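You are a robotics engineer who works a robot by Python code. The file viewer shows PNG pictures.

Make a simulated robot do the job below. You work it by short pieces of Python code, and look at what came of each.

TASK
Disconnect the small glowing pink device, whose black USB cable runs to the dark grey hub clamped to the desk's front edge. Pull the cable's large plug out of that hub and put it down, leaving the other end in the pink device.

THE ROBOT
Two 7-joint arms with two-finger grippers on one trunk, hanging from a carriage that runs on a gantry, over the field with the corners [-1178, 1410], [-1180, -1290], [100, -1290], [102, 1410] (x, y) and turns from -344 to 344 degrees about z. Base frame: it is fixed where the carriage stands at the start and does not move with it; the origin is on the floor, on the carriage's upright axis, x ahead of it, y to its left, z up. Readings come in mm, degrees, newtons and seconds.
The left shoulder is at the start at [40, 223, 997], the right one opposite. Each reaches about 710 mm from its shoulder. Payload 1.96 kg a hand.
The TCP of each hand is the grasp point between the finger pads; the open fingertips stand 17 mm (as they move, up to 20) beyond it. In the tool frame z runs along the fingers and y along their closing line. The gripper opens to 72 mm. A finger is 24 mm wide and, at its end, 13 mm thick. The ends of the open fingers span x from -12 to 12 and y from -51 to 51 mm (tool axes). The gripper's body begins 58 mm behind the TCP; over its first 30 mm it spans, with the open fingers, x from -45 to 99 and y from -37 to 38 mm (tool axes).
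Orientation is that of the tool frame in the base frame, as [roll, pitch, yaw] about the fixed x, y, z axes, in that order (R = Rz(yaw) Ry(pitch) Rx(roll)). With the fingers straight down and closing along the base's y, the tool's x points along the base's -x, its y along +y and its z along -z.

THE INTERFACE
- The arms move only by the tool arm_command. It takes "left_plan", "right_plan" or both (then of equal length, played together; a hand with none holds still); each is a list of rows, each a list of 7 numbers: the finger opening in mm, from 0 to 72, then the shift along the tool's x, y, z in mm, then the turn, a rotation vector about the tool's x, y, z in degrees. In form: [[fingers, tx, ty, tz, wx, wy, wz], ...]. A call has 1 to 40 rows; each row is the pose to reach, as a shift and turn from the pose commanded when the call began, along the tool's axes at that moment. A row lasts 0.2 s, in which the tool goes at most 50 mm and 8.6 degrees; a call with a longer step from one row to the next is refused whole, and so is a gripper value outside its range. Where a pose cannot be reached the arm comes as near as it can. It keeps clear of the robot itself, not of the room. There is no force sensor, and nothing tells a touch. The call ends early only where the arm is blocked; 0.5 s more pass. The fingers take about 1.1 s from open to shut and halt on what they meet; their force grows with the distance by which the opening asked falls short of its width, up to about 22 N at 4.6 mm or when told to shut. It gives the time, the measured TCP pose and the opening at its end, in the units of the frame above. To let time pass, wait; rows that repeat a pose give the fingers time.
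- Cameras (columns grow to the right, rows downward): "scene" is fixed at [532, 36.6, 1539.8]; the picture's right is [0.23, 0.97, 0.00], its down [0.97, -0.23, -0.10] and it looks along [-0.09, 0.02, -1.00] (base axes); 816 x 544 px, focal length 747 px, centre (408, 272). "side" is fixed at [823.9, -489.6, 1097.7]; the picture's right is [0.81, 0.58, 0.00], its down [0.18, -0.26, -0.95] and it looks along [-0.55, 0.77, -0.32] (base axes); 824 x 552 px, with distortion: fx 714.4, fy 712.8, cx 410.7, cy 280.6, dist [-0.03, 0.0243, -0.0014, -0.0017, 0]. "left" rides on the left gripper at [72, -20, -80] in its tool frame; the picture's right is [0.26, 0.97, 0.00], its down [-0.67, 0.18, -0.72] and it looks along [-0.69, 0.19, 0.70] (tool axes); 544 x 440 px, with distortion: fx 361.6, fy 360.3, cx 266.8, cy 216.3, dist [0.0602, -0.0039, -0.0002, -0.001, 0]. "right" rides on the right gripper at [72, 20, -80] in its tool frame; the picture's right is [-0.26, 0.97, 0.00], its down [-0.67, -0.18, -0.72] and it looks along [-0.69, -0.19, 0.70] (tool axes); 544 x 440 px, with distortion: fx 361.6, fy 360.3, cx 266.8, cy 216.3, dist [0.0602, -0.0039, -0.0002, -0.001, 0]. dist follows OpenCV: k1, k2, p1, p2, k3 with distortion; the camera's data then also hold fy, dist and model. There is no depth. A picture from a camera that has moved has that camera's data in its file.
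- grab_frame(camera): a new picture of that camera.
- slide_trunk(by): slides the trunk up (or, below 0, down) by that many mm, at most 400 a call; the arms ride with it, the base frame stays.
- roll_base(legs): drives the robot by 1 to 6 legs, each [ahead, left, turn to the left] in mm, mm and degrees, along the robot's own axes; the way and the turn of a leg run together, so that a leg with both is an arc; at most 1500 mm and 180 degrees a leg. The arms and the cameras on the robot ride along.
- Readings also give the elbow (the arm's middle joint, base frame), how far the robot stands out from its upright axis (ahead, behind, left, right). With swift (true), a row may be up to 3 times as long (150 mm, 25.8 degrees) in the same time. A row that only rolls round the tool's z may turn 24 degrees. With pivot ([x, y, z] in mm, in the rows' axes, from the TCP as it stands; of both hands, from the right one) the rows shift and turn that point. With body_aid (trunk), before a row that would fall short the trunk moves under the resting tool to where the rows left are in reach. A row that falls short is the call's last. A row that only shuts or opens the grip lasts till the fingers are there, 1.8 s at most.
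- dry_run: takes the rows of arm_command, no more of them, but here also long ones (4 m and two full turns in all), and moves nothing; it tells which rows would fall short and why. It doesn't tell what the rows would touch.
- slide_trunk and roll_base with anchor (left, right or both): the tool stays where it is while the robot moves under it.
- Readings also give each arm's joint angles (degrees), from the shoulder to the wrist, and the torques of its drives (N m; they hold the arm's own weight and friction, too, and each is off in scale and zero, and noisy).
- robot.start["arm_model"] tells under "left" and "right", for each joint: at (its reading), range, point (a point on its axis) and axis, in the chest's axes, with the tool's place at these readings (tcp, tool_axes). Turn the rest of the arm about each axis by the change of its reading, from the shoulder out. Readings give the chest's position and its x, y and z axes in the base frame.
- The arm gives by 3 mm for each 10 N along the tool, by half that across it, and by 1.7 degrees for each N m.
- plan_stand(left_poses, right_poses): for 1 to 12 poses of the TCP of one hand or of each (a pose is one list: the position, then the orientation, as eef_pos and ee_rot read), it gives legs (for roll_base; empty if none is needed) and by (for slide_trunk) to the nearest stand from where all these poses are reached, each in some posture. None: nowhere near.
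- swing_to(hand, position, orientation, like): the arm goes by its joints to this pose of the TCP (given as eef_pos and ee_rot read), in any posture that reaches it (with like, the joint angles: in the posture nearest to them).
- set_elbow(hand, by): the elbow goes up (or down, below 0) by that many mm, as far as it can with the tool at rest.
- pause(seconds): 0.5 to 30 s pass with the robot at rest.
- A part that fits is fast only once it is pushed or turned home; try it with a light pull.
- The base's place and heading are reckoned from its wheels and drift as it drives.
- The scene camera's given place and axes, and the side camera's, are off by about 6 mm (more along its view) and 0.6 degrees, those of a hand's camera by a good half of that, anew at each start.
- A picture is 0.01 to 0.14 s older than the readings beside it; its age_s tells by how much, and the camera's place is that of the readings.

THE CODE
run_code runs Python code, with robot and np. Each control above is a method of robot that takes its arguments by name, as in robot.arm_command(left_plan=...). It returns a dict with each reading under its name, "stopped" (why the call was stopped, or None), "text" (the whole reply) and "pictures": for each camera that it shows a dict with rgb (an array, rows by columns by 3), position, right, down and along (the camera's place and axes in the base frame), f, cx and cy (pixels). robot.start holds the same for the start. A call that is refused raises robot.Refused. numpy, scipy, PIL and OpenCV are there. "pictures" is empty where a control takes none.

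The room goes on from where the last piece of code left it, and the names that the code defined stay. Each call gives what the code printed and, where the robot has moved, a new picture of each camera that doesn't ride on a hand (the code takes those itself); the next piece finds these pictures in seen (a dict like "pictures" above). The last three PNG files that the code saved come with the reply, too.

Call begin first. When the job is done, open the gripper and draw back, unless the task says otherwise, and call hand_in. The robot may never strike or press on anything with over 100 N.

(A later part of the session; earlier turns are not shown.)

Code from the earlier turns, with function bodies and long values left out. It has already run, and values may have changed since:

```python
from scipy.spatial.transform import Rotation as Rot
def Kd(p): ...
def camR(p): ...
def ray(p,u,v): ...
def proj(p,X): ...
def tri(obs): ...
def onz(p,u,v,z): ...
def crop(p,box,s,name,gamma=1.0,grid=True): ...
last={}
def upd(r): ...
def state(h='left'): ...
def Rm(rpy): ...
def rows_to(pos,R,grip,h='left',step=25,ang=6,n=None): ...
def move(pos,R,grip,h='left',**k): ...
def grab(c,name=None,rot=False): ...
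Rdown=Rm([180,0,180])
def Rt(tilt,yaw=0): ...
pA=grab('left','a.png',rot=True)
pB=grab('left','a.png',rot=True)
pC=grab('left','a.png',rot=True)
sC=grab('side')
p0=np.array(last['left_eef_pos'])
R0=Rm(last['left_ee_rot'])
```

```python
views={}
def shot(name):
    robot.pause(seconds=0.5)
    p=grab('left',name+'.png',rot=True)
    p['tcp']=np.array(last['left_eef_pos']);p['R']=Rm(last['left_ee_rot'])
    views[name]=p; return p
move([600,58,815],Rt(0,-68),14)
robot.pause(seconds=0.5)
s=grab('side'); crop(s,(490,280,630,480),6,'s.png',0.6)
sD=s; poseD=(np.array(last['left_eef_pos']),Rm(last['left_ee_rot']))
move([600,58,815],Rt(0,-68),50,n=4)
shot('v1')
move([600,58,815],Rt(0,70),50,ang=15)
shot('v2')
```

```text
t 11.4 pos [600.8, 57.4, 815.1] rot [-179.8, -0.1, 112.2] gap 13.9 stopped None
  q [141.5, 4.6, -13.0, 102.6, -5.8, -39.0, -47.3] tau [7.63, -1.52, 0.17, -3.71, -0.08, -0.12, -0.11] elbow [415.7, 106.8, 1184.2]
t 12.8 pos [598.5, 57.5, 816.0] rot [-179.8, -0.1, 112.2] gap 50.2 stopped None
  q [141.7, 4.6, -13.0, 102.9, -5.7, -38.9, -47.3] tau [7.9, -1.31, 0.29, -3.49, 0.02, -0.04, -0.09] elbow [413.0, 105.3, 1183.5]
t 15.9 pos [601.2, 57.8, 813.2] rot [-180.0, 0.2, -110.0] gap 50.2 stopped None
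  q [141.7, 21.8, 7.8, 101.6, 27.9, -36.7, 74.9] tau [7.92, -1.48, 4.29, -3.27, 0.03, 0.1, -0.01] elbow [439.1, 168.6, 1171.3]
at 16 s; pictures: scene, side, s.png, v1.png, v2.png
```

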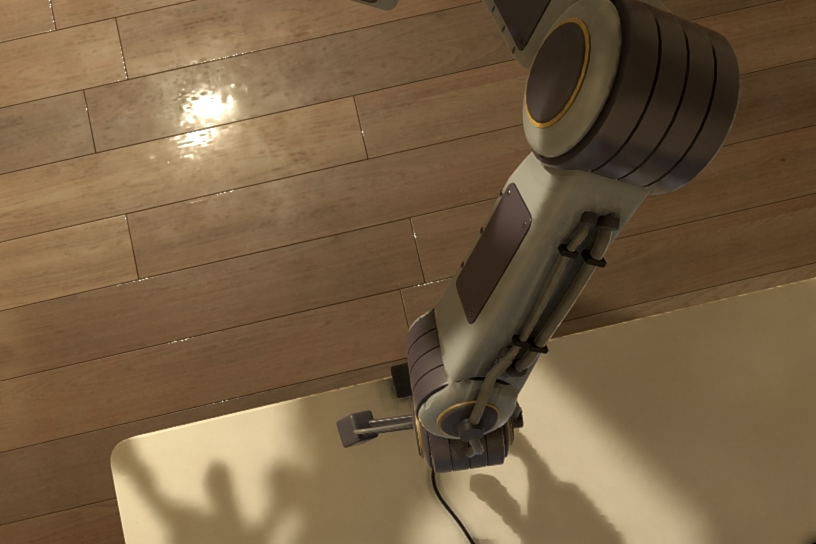

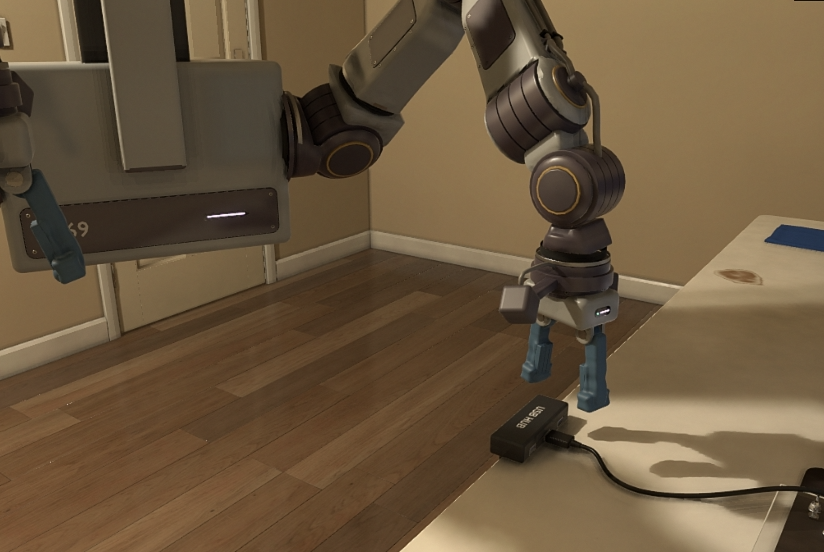

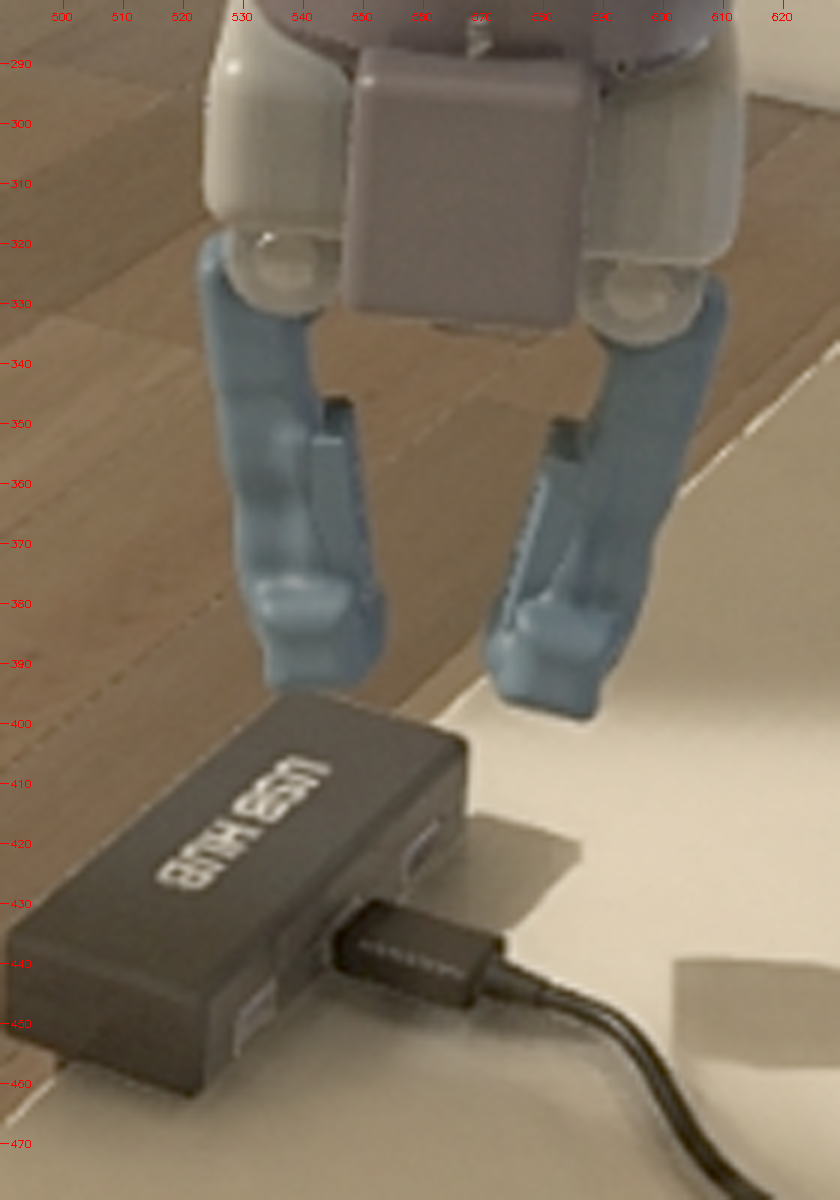

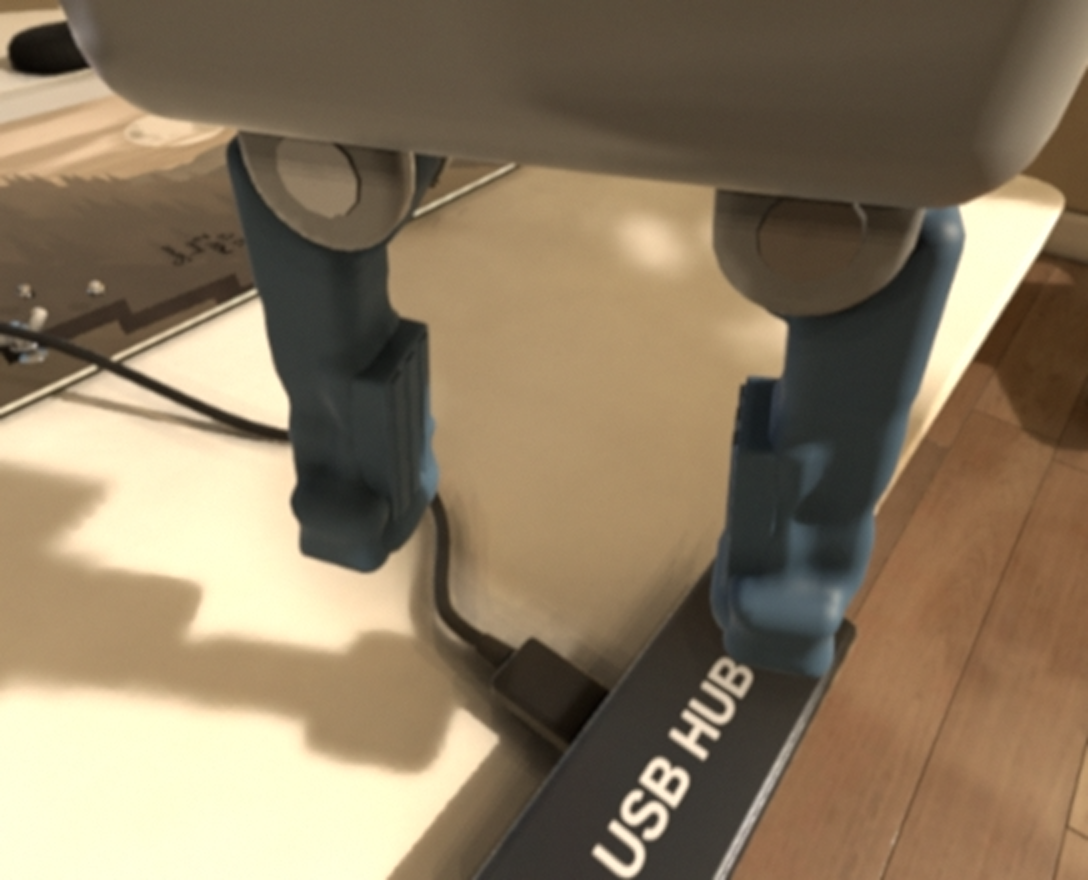

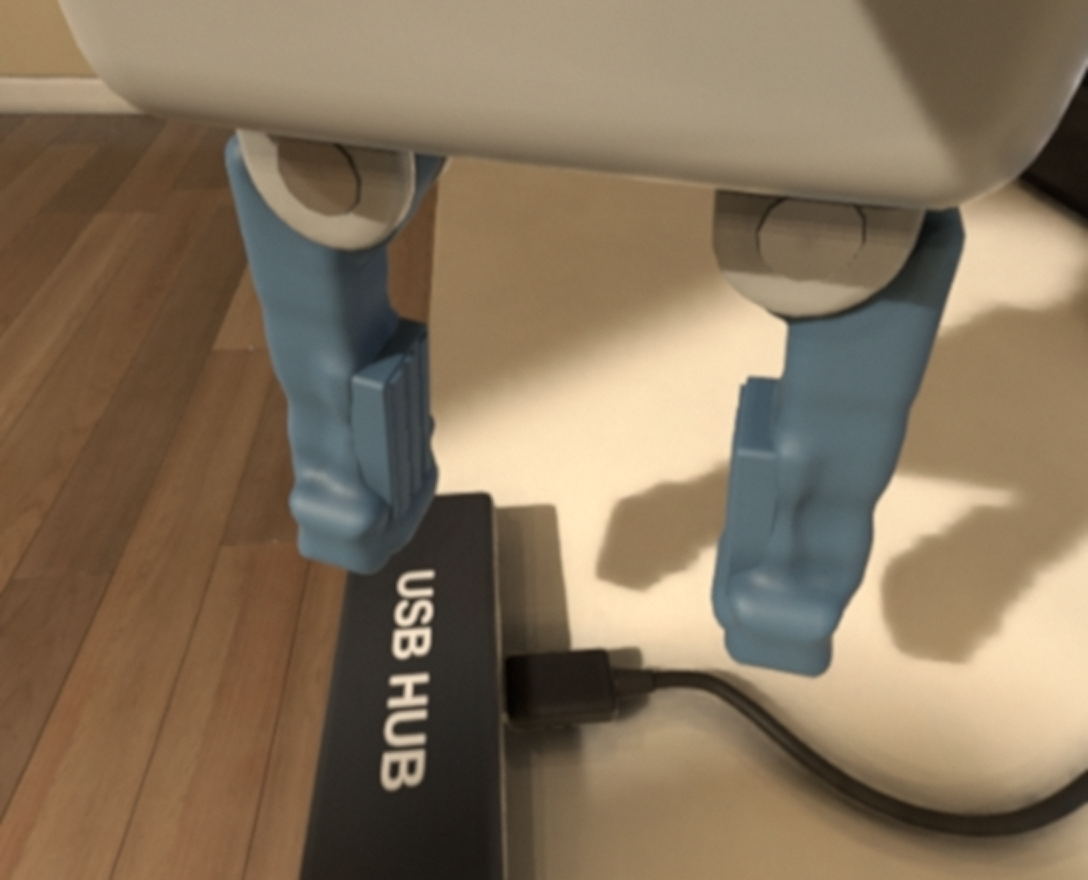

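```python
views['B']=pB;views['C']=pC
def rc(p): return {'rgb':np.ascontiguousarray(p['rgb'][::-1,::-1])}
crop(rc(views['v1']),(220,295,330,395),8,'a.png',0.55)
crop(rc(views['v2']),(235,300,345,385),8,'b.png',0.55)
crop(rc(views['C']),(235,325,345,415),8,'c.png',0.55)
for k in views: print(k,views[k]['position'],views[k].get('tcp'))
```

```text
v1 [553.6 116.9 895. ] [598.5  57.5 816. ]
v2 [594.  -15.9 895.2] [601.2  57.8 813.2]
B [527.9  41.4 929.8] None
C [526.4  43.2 929.1] None
at 16 s; pictures: a.png, b.png, c.png
```

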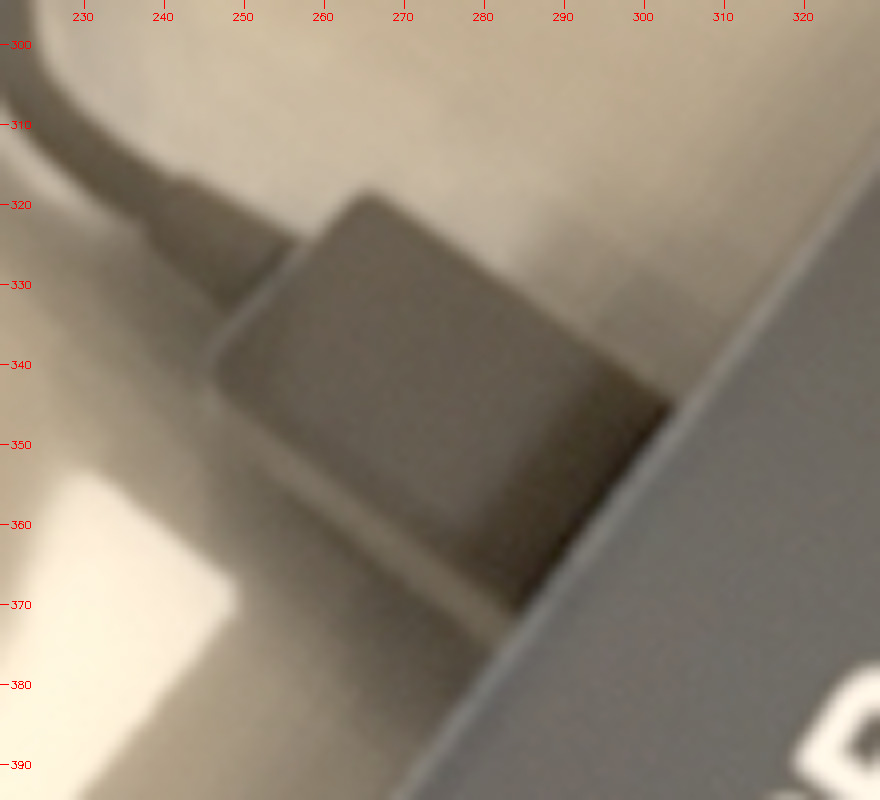

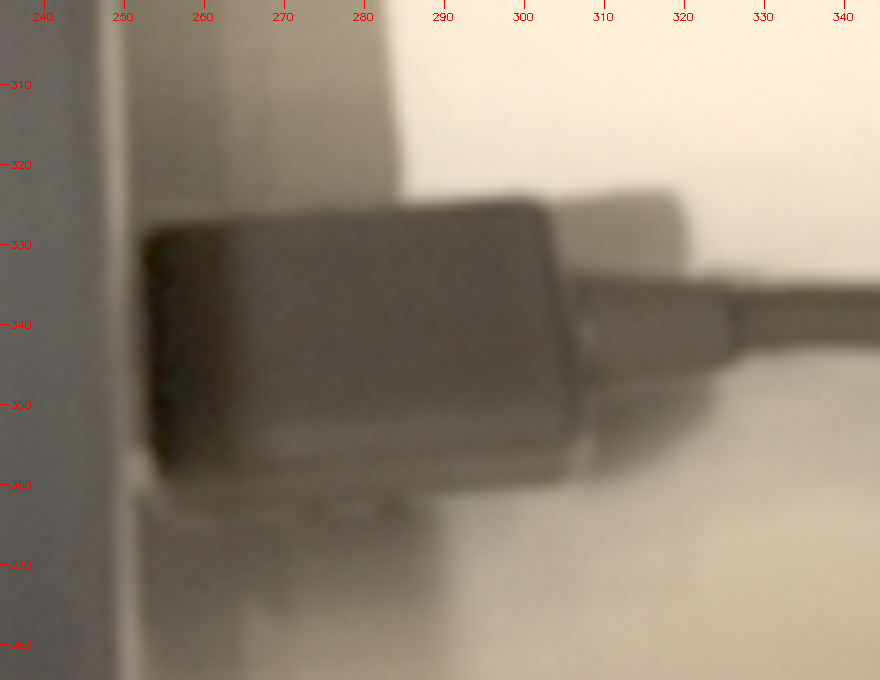

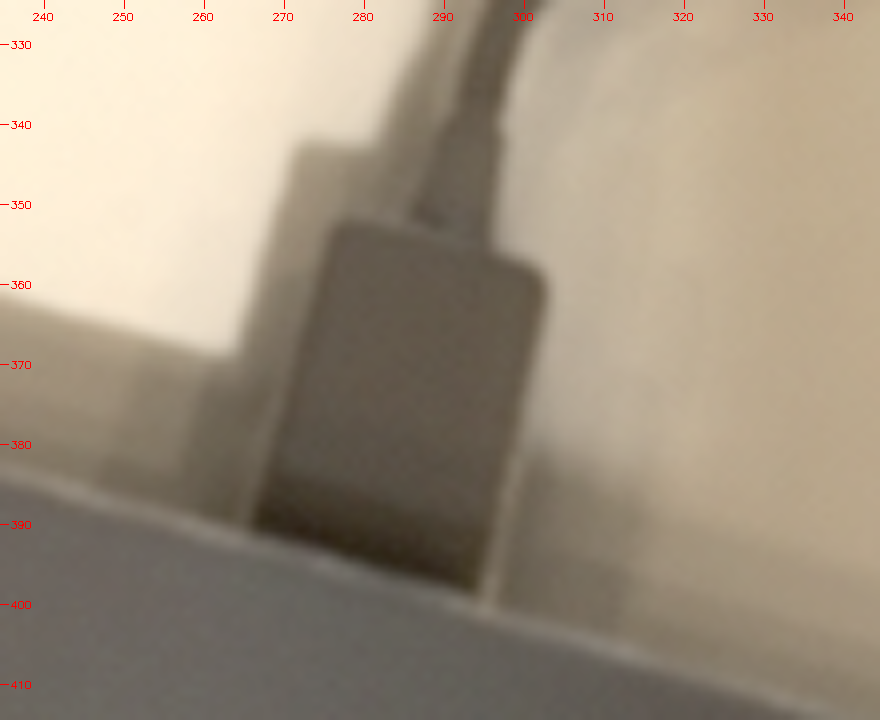

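```python
from scipy.optimize import least_squares
def r1(x,y): return (543-x,439-y)
def r2(x,y): return (543-(x-.5)/2,439-(y-.5)/2)
obs={
'rear-y':{'v1':r1(265.5,317.5),'v2':r1(306.5,354),'C':r1(304,358.5)},
'rear+y':{'v1':r1(245.5,340.5),'v2':r1(303,324),'C':r1(276,351)},
'relief':{'v1':r1(239.5,319.5),'v2':r1(326.5,339),'C':r1(294.3,340)},
'hub+y+x':{'v2':r2(494,492),'C':r2(357,738)},
'hubshadow':{'v2':r2(555,505),'C':r2(368,696)},
'plugshadow':{'v2':r1(320,323),'C':r1(271.5,341.5)},
}
for k,o in obs.items(): print(k,tri([(views[v],*uv) for v,uv in o.items()]))
def corr(p,x):
    q=dict(p); Rc=camR(p); R2=Rc@Rot.from_rotvec(x[3:6],degrees=True).as_matrix()
    q['position']=p['position']+Rc@x[:3]; q['right'],q['down'],q['along']=R2.T
    return q
names=list(obs)
X0=np.concatenate([tri([(views[v],*uv) for v,uv in obs[k].items()])[0] for k in names])
def res(x):
    r=[x[:3]/3.5,x[3:6]/0.4]
    for i,k in enumerate(names):
        for v,uv in obs[k].items():
            r.append((proj(corr(views[v],x),x[6+3*i:9+3*i])[0]-uv)/1.5)
    return np.concatenate(r)
sol=least_squares(res,np.r_[np.zeros(6),X0]); xc=sol.x[:6]
print(xc, np.abs(sol.fun).max())
cov=np.linalg.inv(sol.jac.T@sol.jac); sd=np.sqrt(np.diag(cov))
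for i,k in enumerate(names): print(k,sol.x[6+3*i:9+3*i],sd[6+3*i:9+3*i])
for t in ([12,0,20],[12,0,17],[0,0,13]):
    X=p0+R0.apply(t); uv=proj(corr(pC,xc),X)[0]
    print(t,(np.array([543,439])-uv)*2+.5)
for z in (751,): print([onz(corr(views['v2'],xc),*r1(*u),z) for u in [(252,328),(254,358),(303,324),(306.5,354)]])
```

```text
rear-y (array([611. ,  51.6, 751.8]), [2.3, 1.7, 1.1])
rear+y (array([611.2,  65.6, 751.6]), [2.6, 1.8, 0.8])
relief (array([620.7,  58.5, 749.5]), [2.5, 1.8, 0.9])
hub+y+x (array([589.1, 107.8, 758.5]), [0.8, 0.8])
hubshadow (array([605.6, 115.6, 743.2]), [0.6, 0.6])
plugshadow (array([621.7,  70.9, 742.3]), [0.6, 0.6])
[ 2.2 -2.1 -2.2  0.2  0.   0. ] 0.6417165382523212
rear-y [611.   52.7 744. ] [0.5 0.5 5.2]
rear+y [611.2  67.3 743.9] [0.6 0.5 5.2]
relief [621.2  60.  741.7] [0.7 0.5 5.3]
hub+y+x [586.8 111.2 751.4] [0.9 1.5 5.2]
hubshadow [604.  119.5 735.1] [1.  1.9 5.6]
plugshadow [621.3  73.1 733.2] [1.  1.1 5.8]
[12, 0, 20] [550.4 599.2]
[12, 0, 17] [550.4 588.6]
[0, 0, 13] [569.2 516.9]
[array([587.9,  63. , 751. ]), array([588.3,  49.5, 751. ]), array([610.4,  63.1, 751. ]), array([609.9,  49.4, 751. ])]
at 16 s; pictures: none, as the robot has not moved
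```

```python
move([602,60,815],Rdown,36,ang=15)
move([602,60,785],Rdown,36,step=8)
p=shot('v3'); state()
s=grab('side'); crop(s,(500,370,630,480),8,'s.png',0.6); sE=s
```

```text
t 18.0 pos [600.8, 61.9, 816.4] rot [-179.9, 0.1, 179.9] gap 35.9 stopped None
  q [143.1, 13.5, -3.2, 102.8, 11.1, -38.4, 12.0] tau [7.38, -2.0, 1.91, -3.54, -0.09, -0.07, -0.12] elbow [424.8, 141.4, 1184.5]
t 19.2 pos [603.1, 58.5, 784.9] rot [-179.9, 0.1, 179.9] gap 35.9 stopped None
  q [137.6, 14.1, -2.5, 101.5, 10.4, -34.3, 12.5] tau [7.5, -1.11, 2.04, -3.41, -0.15, 0.05, -0.11] elbow [441.5, 134.3, 1163.1]
t 19.2 pos [603.1, 58.5, 784.9] rot [-179.9, 0.1, 179.9] gap 35.9 stopped None
  q [137.6, 14.1, -2.5, 101.5, 10.4, -34.3, 12.5] tau [7.5, -1.11, 2.04, -3.41, -0.15, 0.05, -0.11] elbow [441.5, 134.3, 1163.1]
at 20 s; pictures: scene, side, v3.png, s.png
```

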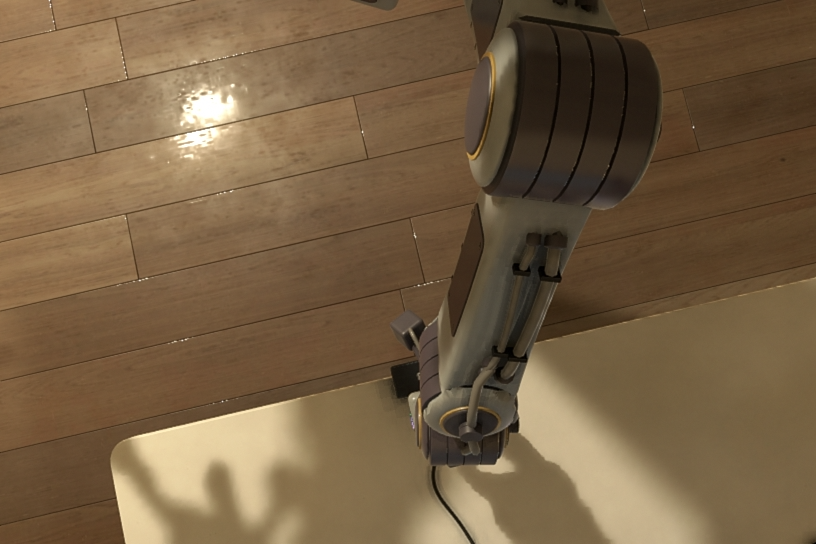

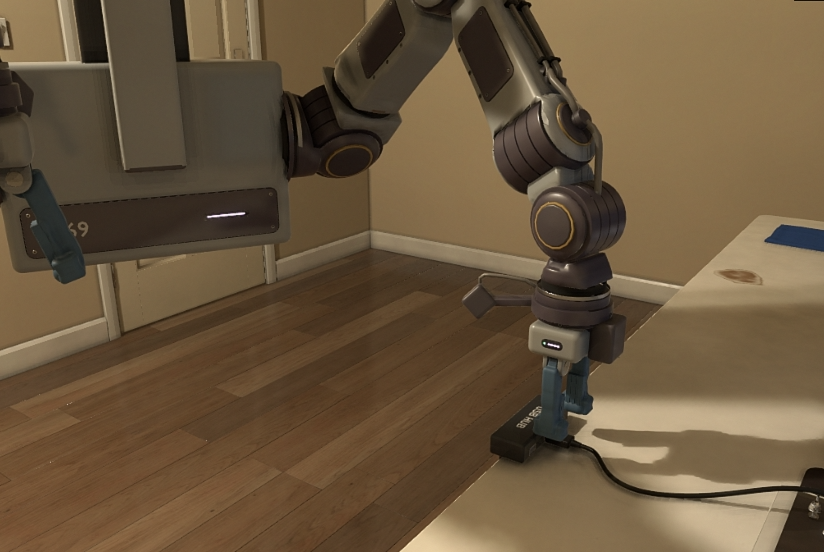

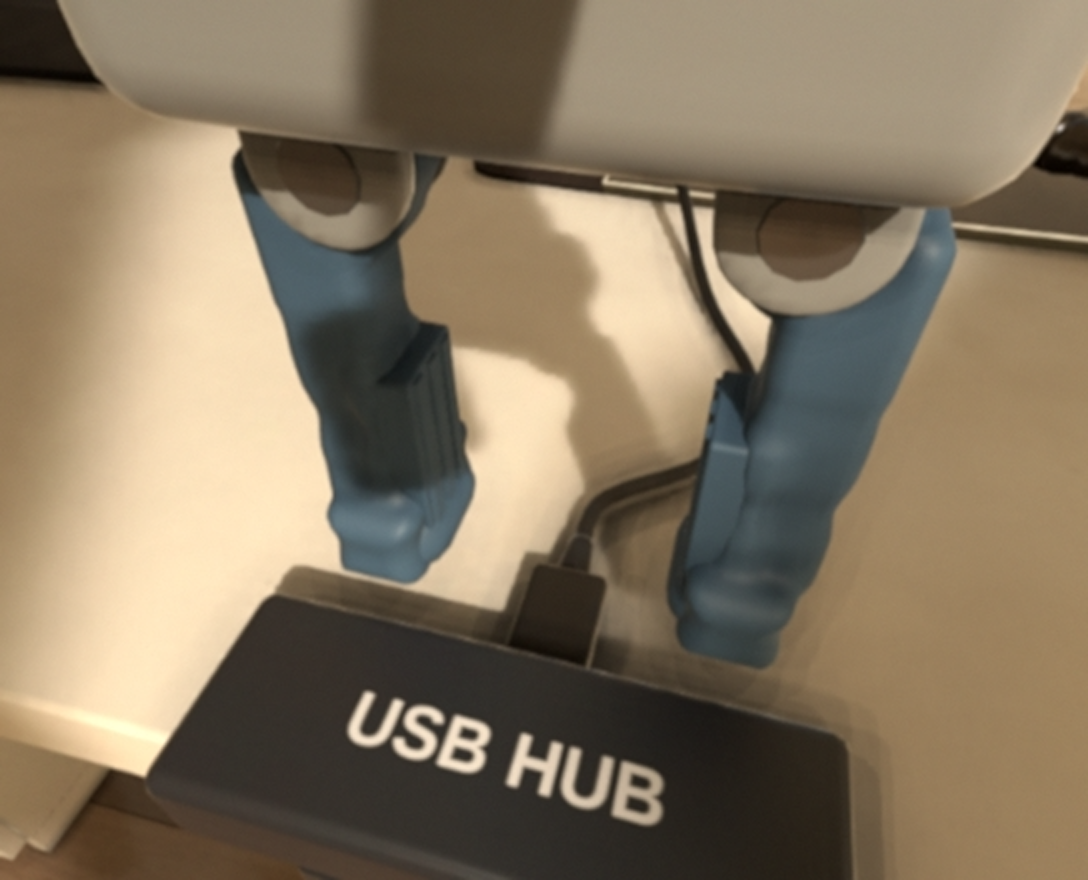

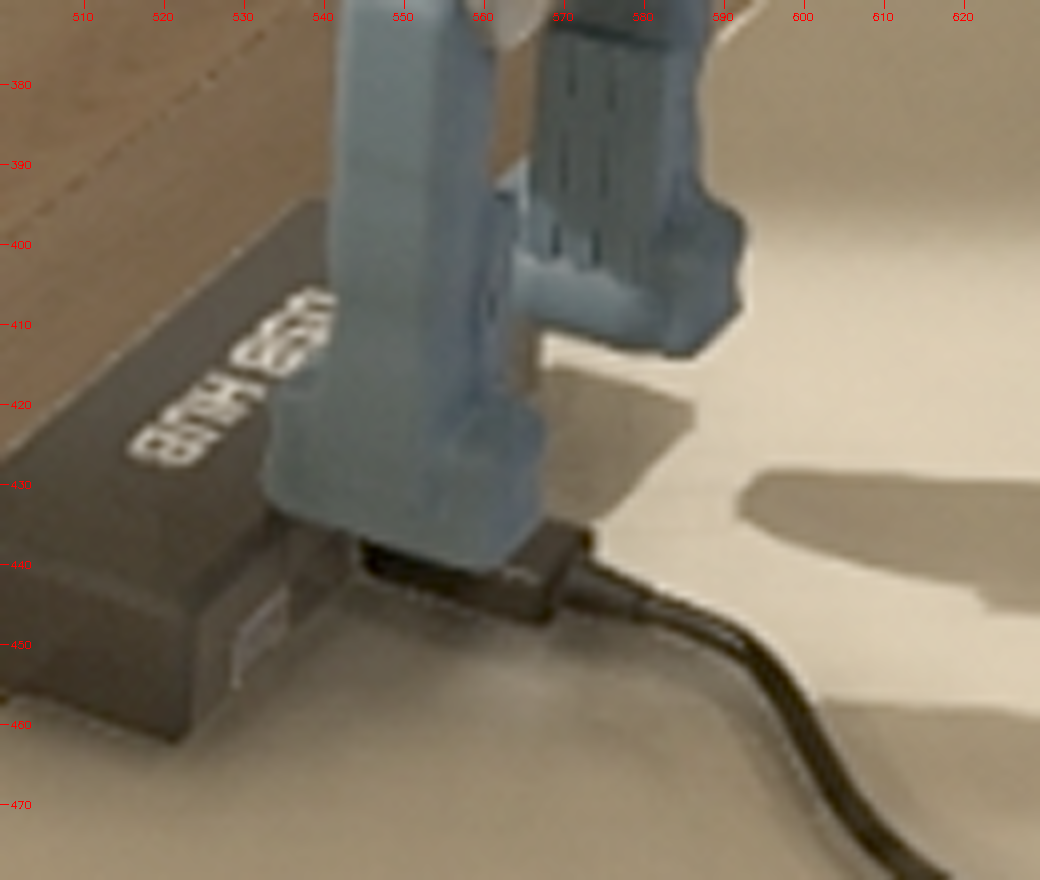

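```python
def rel(d,grip,n=1,hold=0,w=(0,0,0)):
    # d in base axes, for the fingers-down hand
    R0=Rm(last['left_ee_rot']); t=R0.inv().apply(np.array(d,float)); ww=R0.inv().apply(np.array(w,float))
    rows=[[float(grip)]+[float(x) for x in np.r_[t,ww]*i/n] for i in range(1,n+1)]
    rows+=[rows[-1]]*hold
    r=upd(robot.arm_command(left_plan=rows)); state(); return r
rel([0,0,-19],30,n=5)
p=shot('v4')
s=grab('side'); crop(s,(500,380,630,490),8,'s.png',0.6); sF=s
```

```text
t 21.0 pos [602.8, 59.8, 765.5] rot [-179.9, 0.1, 179.9] gap 30.1 stopped None
  q [134.5, 14.5, -2.2, 101.0, 9.9, -31.8, 12.6] tau [7.61, -1.11, 2.16, -3.54, -0.12, 0.05, -0.07] elbow [449.5, 131.3, 1154.8]
at 21 s; pictures: scene, side, v4.png, s.png
```

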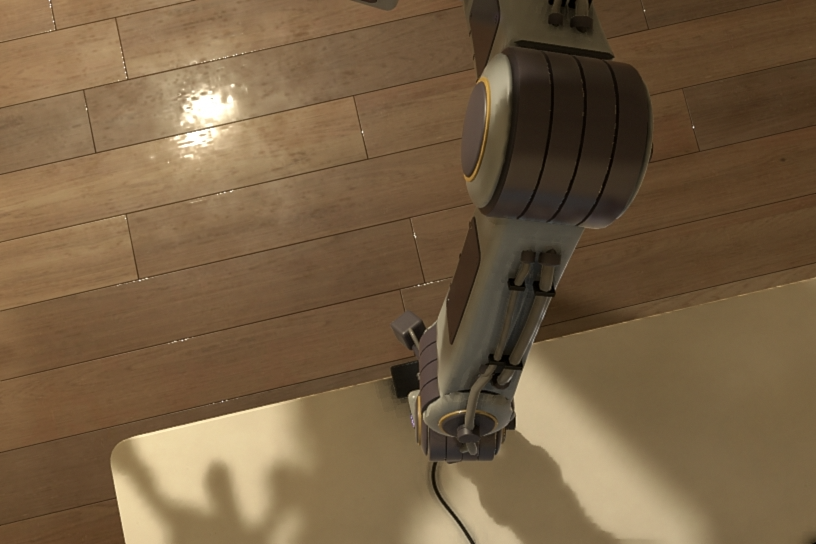

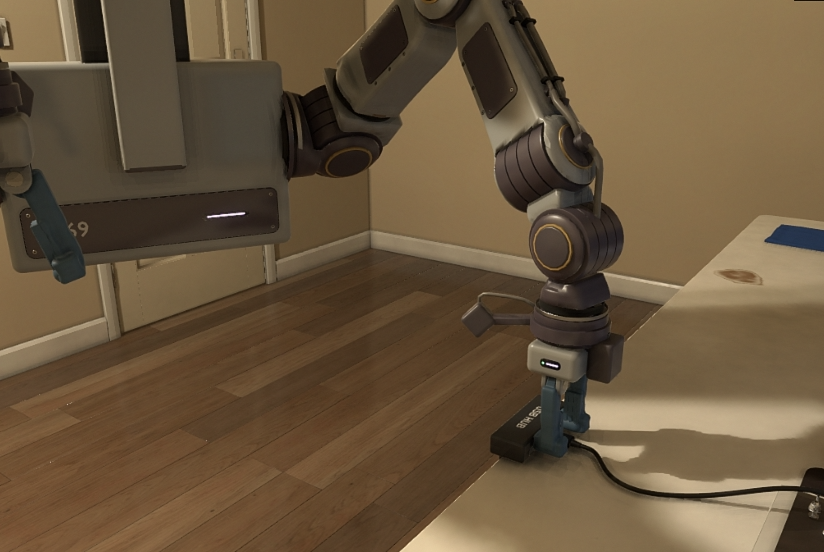

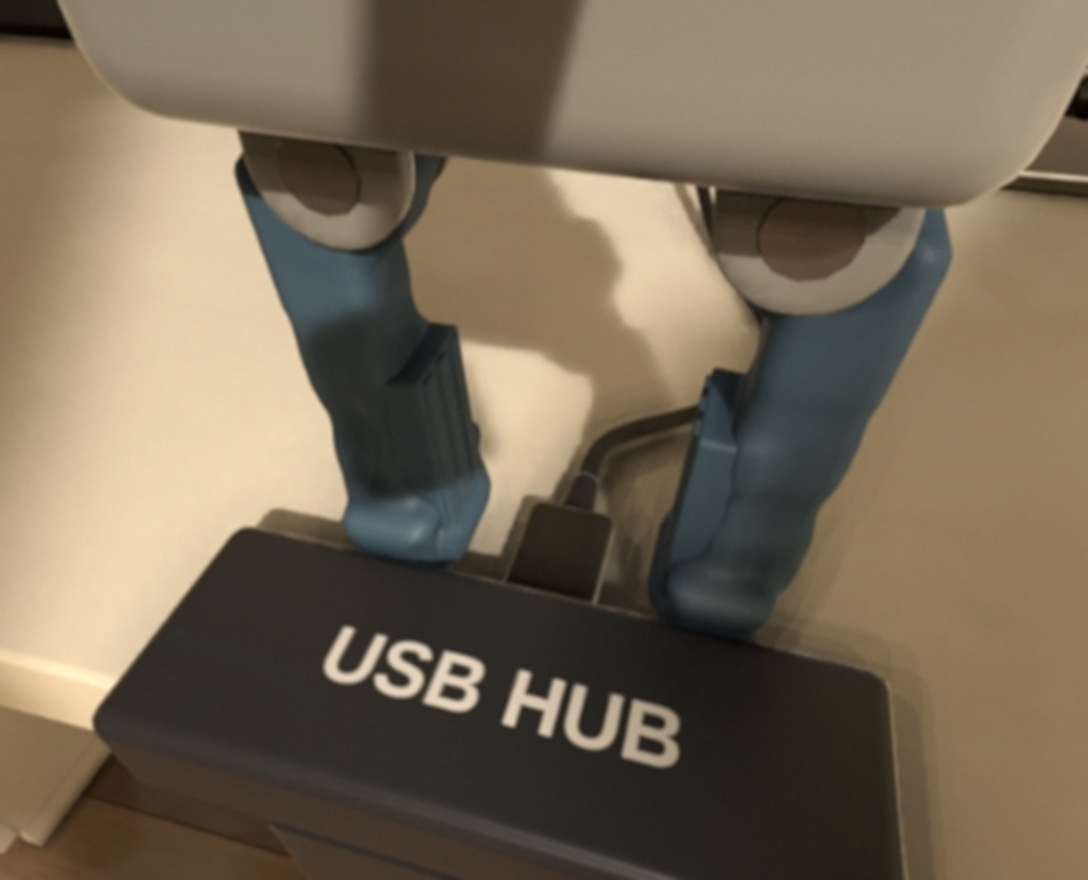

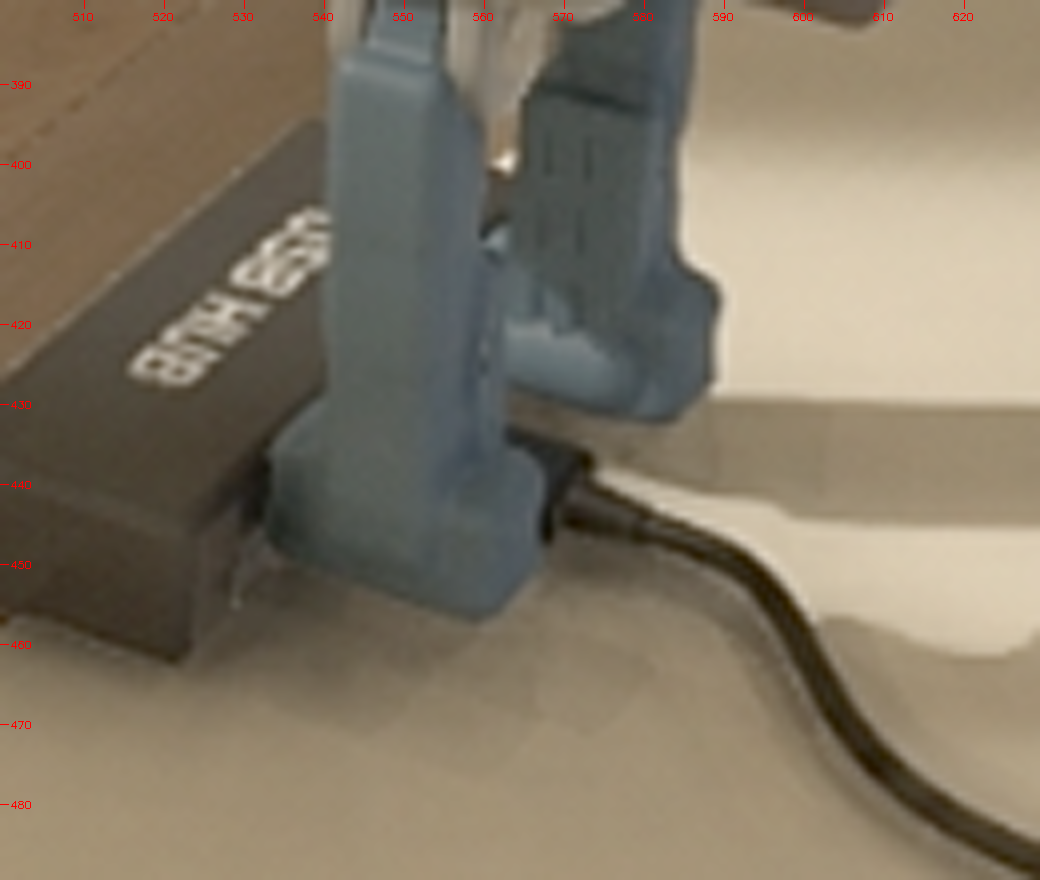

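```python
rel([0,0,-5],24,n=3,hold=2)
p=shot('v5'); state()
s=grab('side'); crop(s,(500,380,630,490),8,'s.png',0.6); sG=s
crop(rc(p),(190,190,400,340),5,'c.png',0.6)
```

```text
t 22.5 pos [602.2, 58.1, 760.9] rot [-179.9, 0.1, 179.9] gap 24.3 stopped None
  q [133.5, 14.6, -2.1, 100.7, 9.7, -31.1, 12.6] tau [7.68, -1.11, 2.15, -3.04, -0.07, 0.05, -0.07] elbow [450.3, 131.0, 1147.7]
t 22.5 pos [602.2, 58.1, 760.9] rot [-179.9, 0.1, 179.9] gap 24.3 stopped None
  q [133.5, 14.6, -2.1, 100.7, 9.7, -31.1, 12.6] tau [7.68, -1.11, 2.15, -3.04, -0.07, 0.05, -0.07] elbow [450.3, 131.0, 1147.7]
at 23 s; pictures: scene, side, v5.png, s.png, c.png
```

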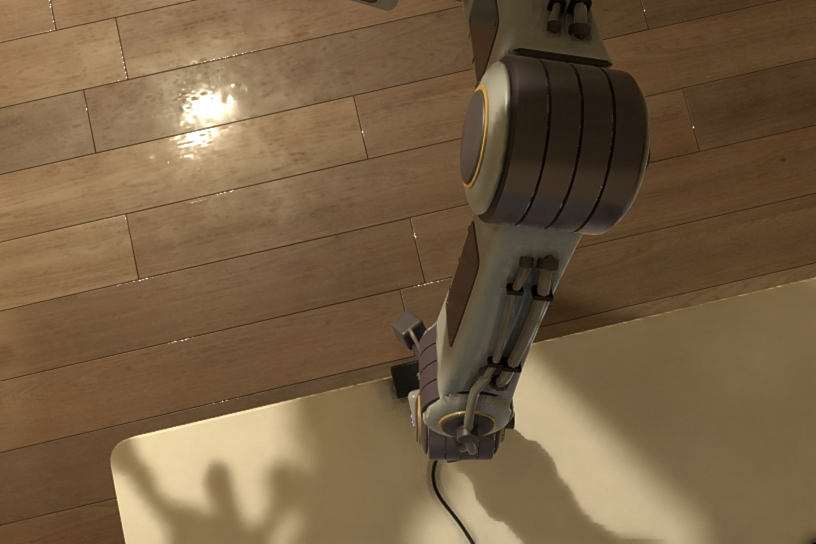

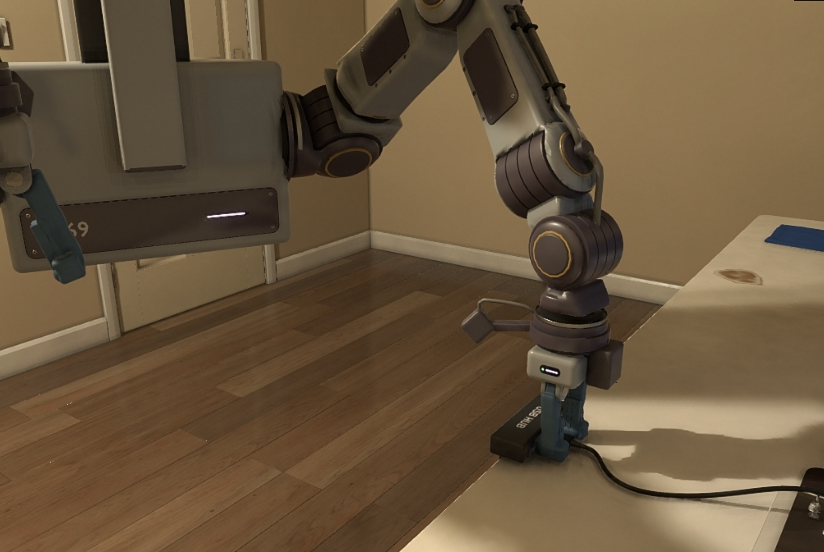

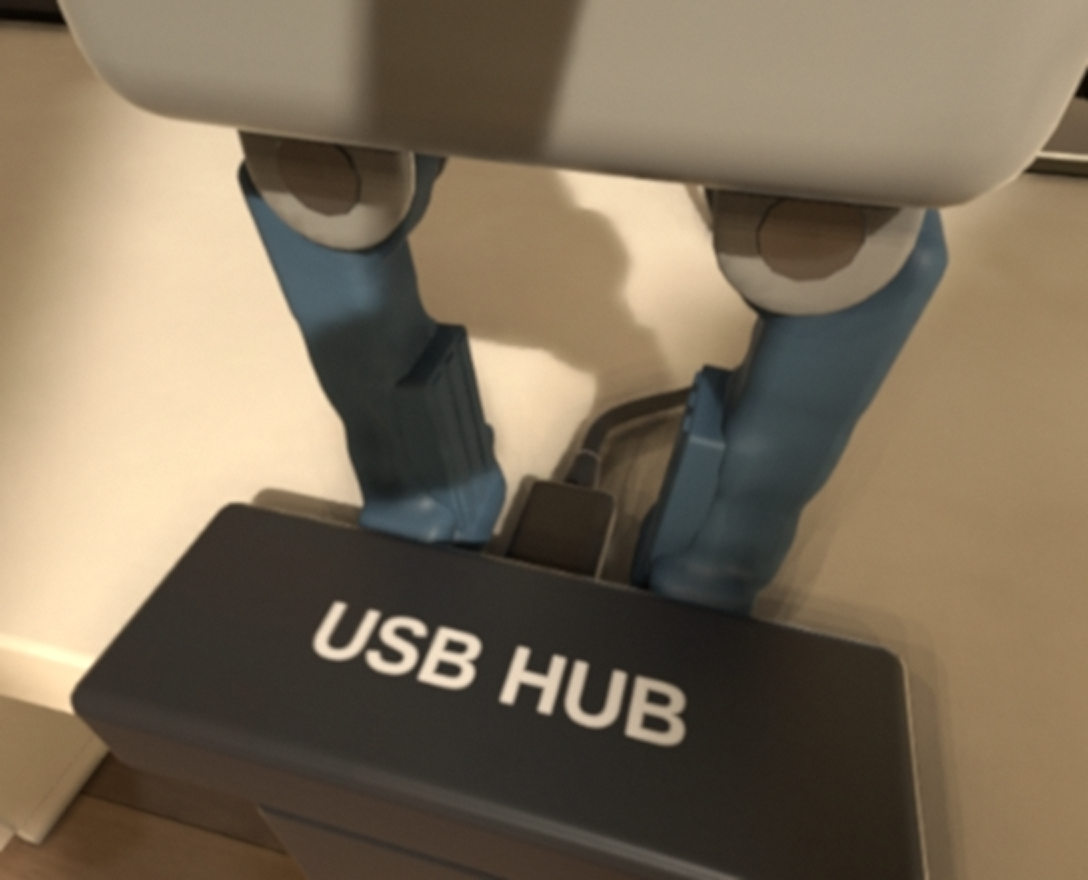

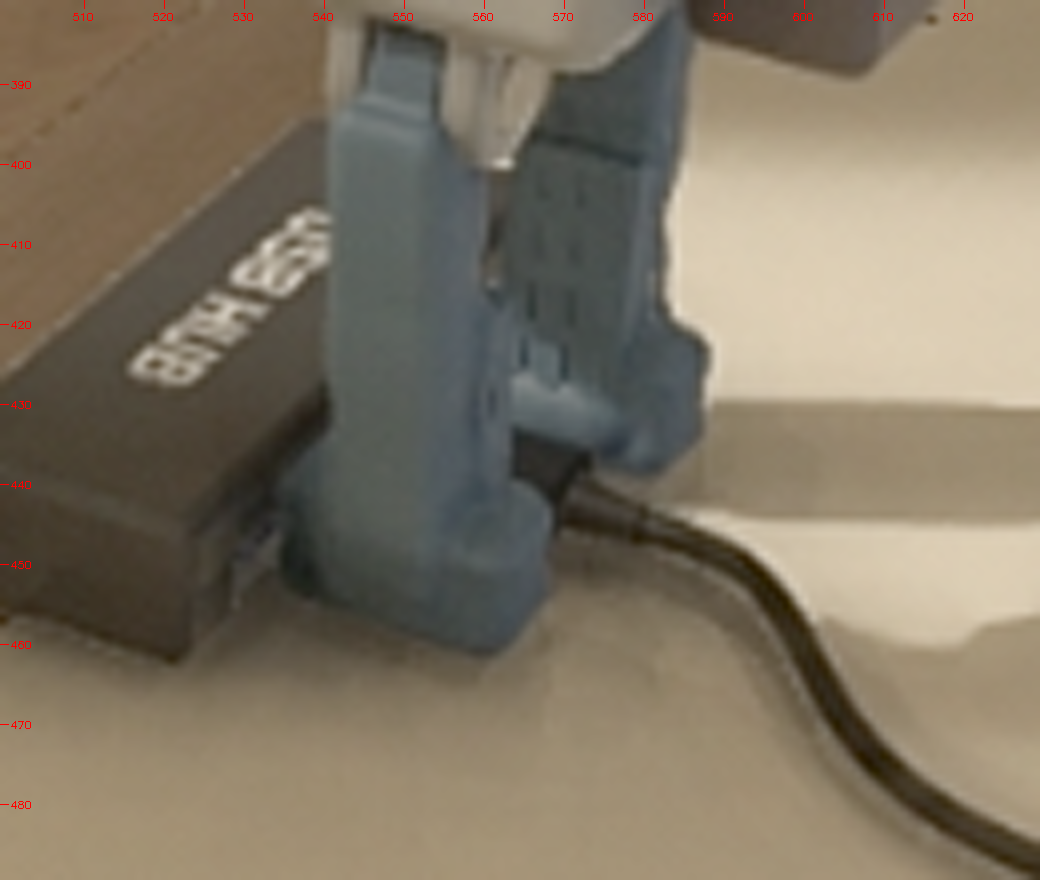

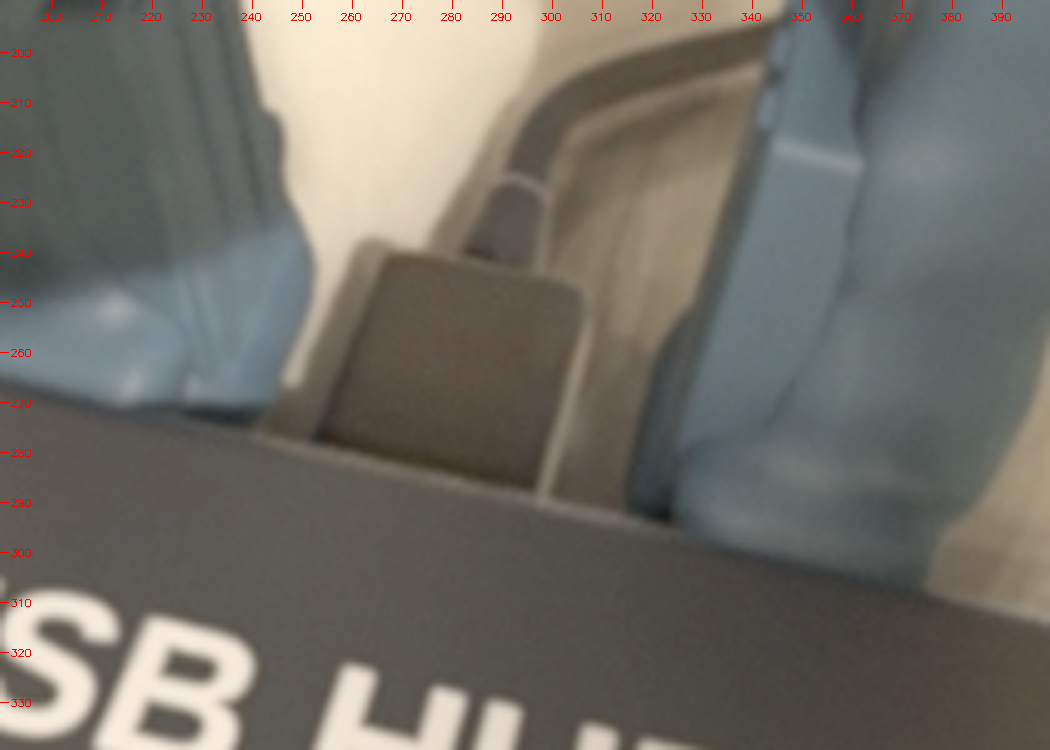

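```python
rel([0.3,0.8,0.3],24,n=1,hold=1)
rel([0,0,0],0,n=1,hold=3)
p=shot('v6'); state()
s=grab('side'); crop(s,(500,380,630,490),8,'s.png',0.6); sH=s
```

```text
t 23.5 pos [603.1, 60.1, 760.4] rot [-179.9, 0.1, 179.9] gap 24.3 stopped None
  q [133.5, 14.7, -2.2, 100.7, 9.7, -31.1, 12.5] tau [8.47, -1.05, 1.92, -3.1, -0.03, -0.02, -0.12] elbow [450.3, 131.0, 1147.7]
t 25.1 pos [603.1, 60.0, 760.2] rot [-179.8, 0.2, 179.9] gap 15.8 stopped None
  q [133.5, 14.7, -2.2, 100.7, 9.7, -31.0, 12.5] tau [7.93, -1.46, 2.24, -3.08, 0.08, -0.1, -0.08] elbow [450.3, 131.0, 1147.7]
t 25.1 pos [603.1, 60.0, 760.2] rot [-179.8, 0.2, 179.9] gap 15.8 stopped None
  q [133.5, 14.7, -2.2, 100.7, 9.7, -31.0, 12.5] tau [7.93, -1.46, 2.24, -3.08, 0.08, -0.1, -0.08] elbow [450.3, 131.0, 1147.7]
at 26 s; pictures: scene, side, v6.png, s.png
```

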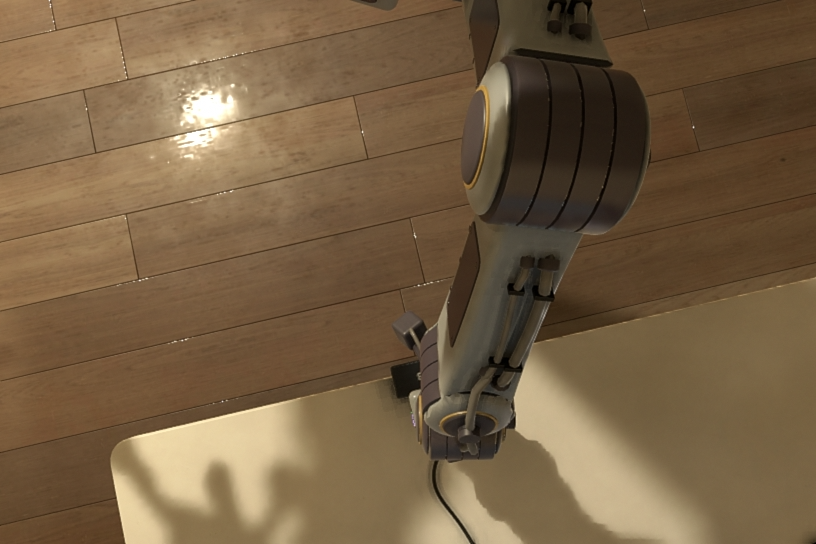

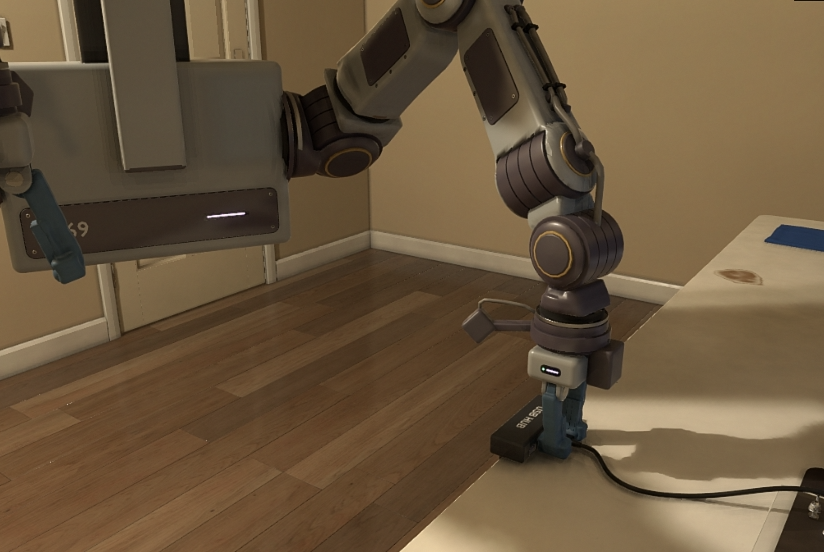

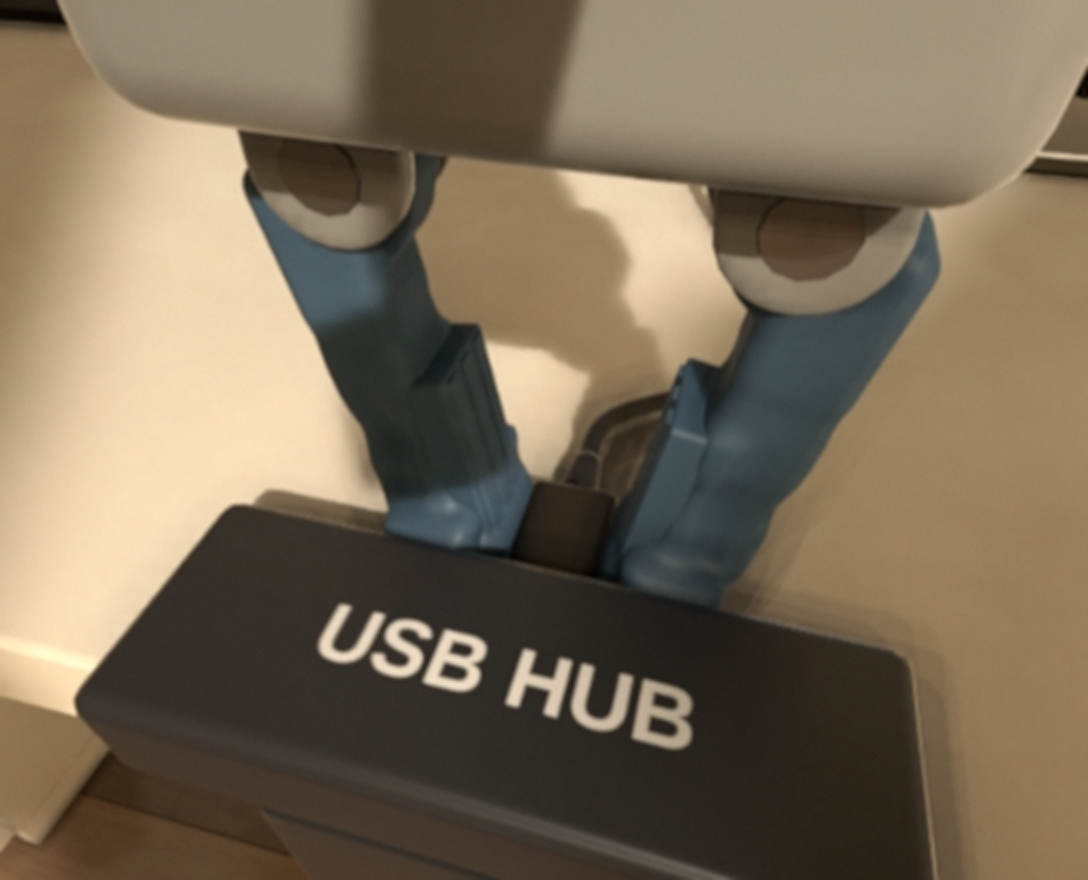

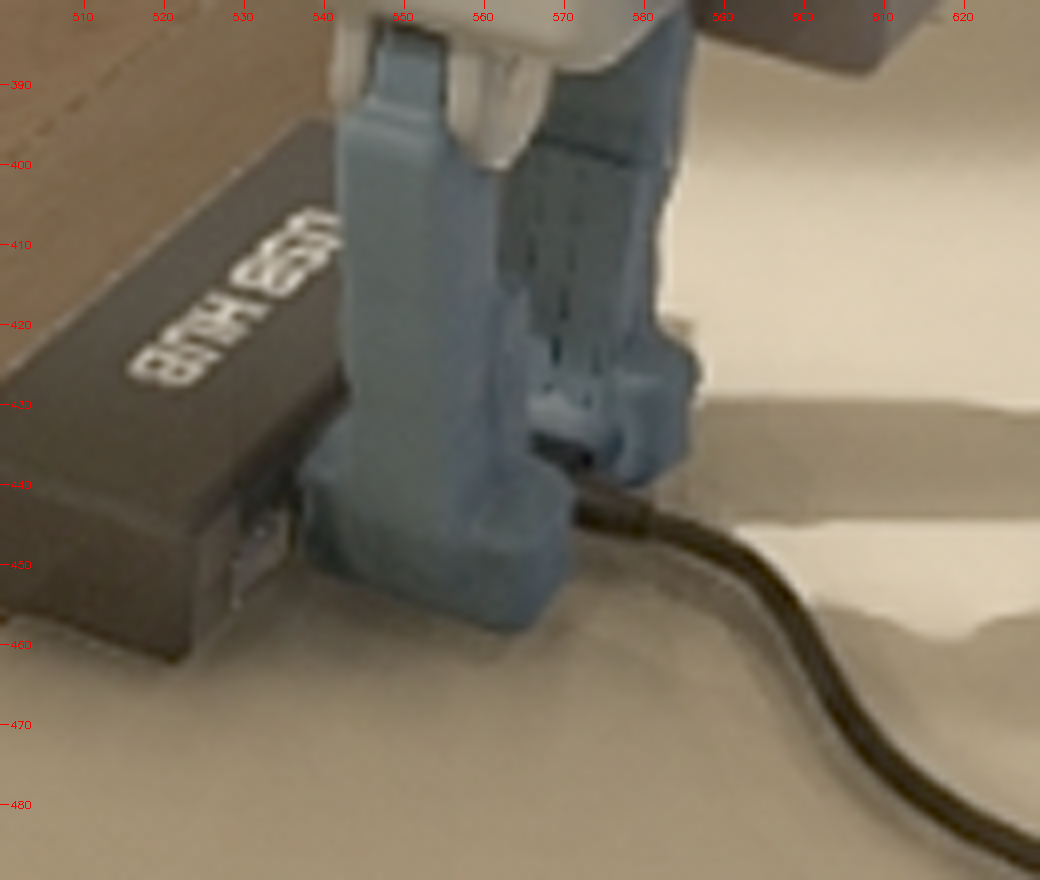

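```python
rel([8,0,0],0,n=8,hold=1)
p=shot('v7'); state()
s=grab('side'); crop(s,(500,380,630,490),8,'s.png',0.6)
```

```text
t 27.5 pos [605.1, 58.5, 759.2] rot [-179.9, -0.7, 179.8] gap 15.8 stopped None
  q [132.8, 14.8, -2.3, 99.0, 9.5, -32.8, 12.1] tau [9.05, -1.03, -0.41, -7.0, 0.94, 2.52, -0.1] elbow [452.2, 128.2, 1149.6]
t 27.5 pos [605.1, 58.5, 759.2] rot [-179.9, -0.7, 179.8] gap 15.8 stopped None
  q [132.8, 14.8, -2.3, 99.0, 9.5, -32.8, 12.1] tau [9.05, -1.03, -0.41, -7.0, 0.94, 2.52, -0.1] elbow [452.2, 128.2, 1149.6]
at 28 s; pictures: scene, side, v7.png, s.png
```

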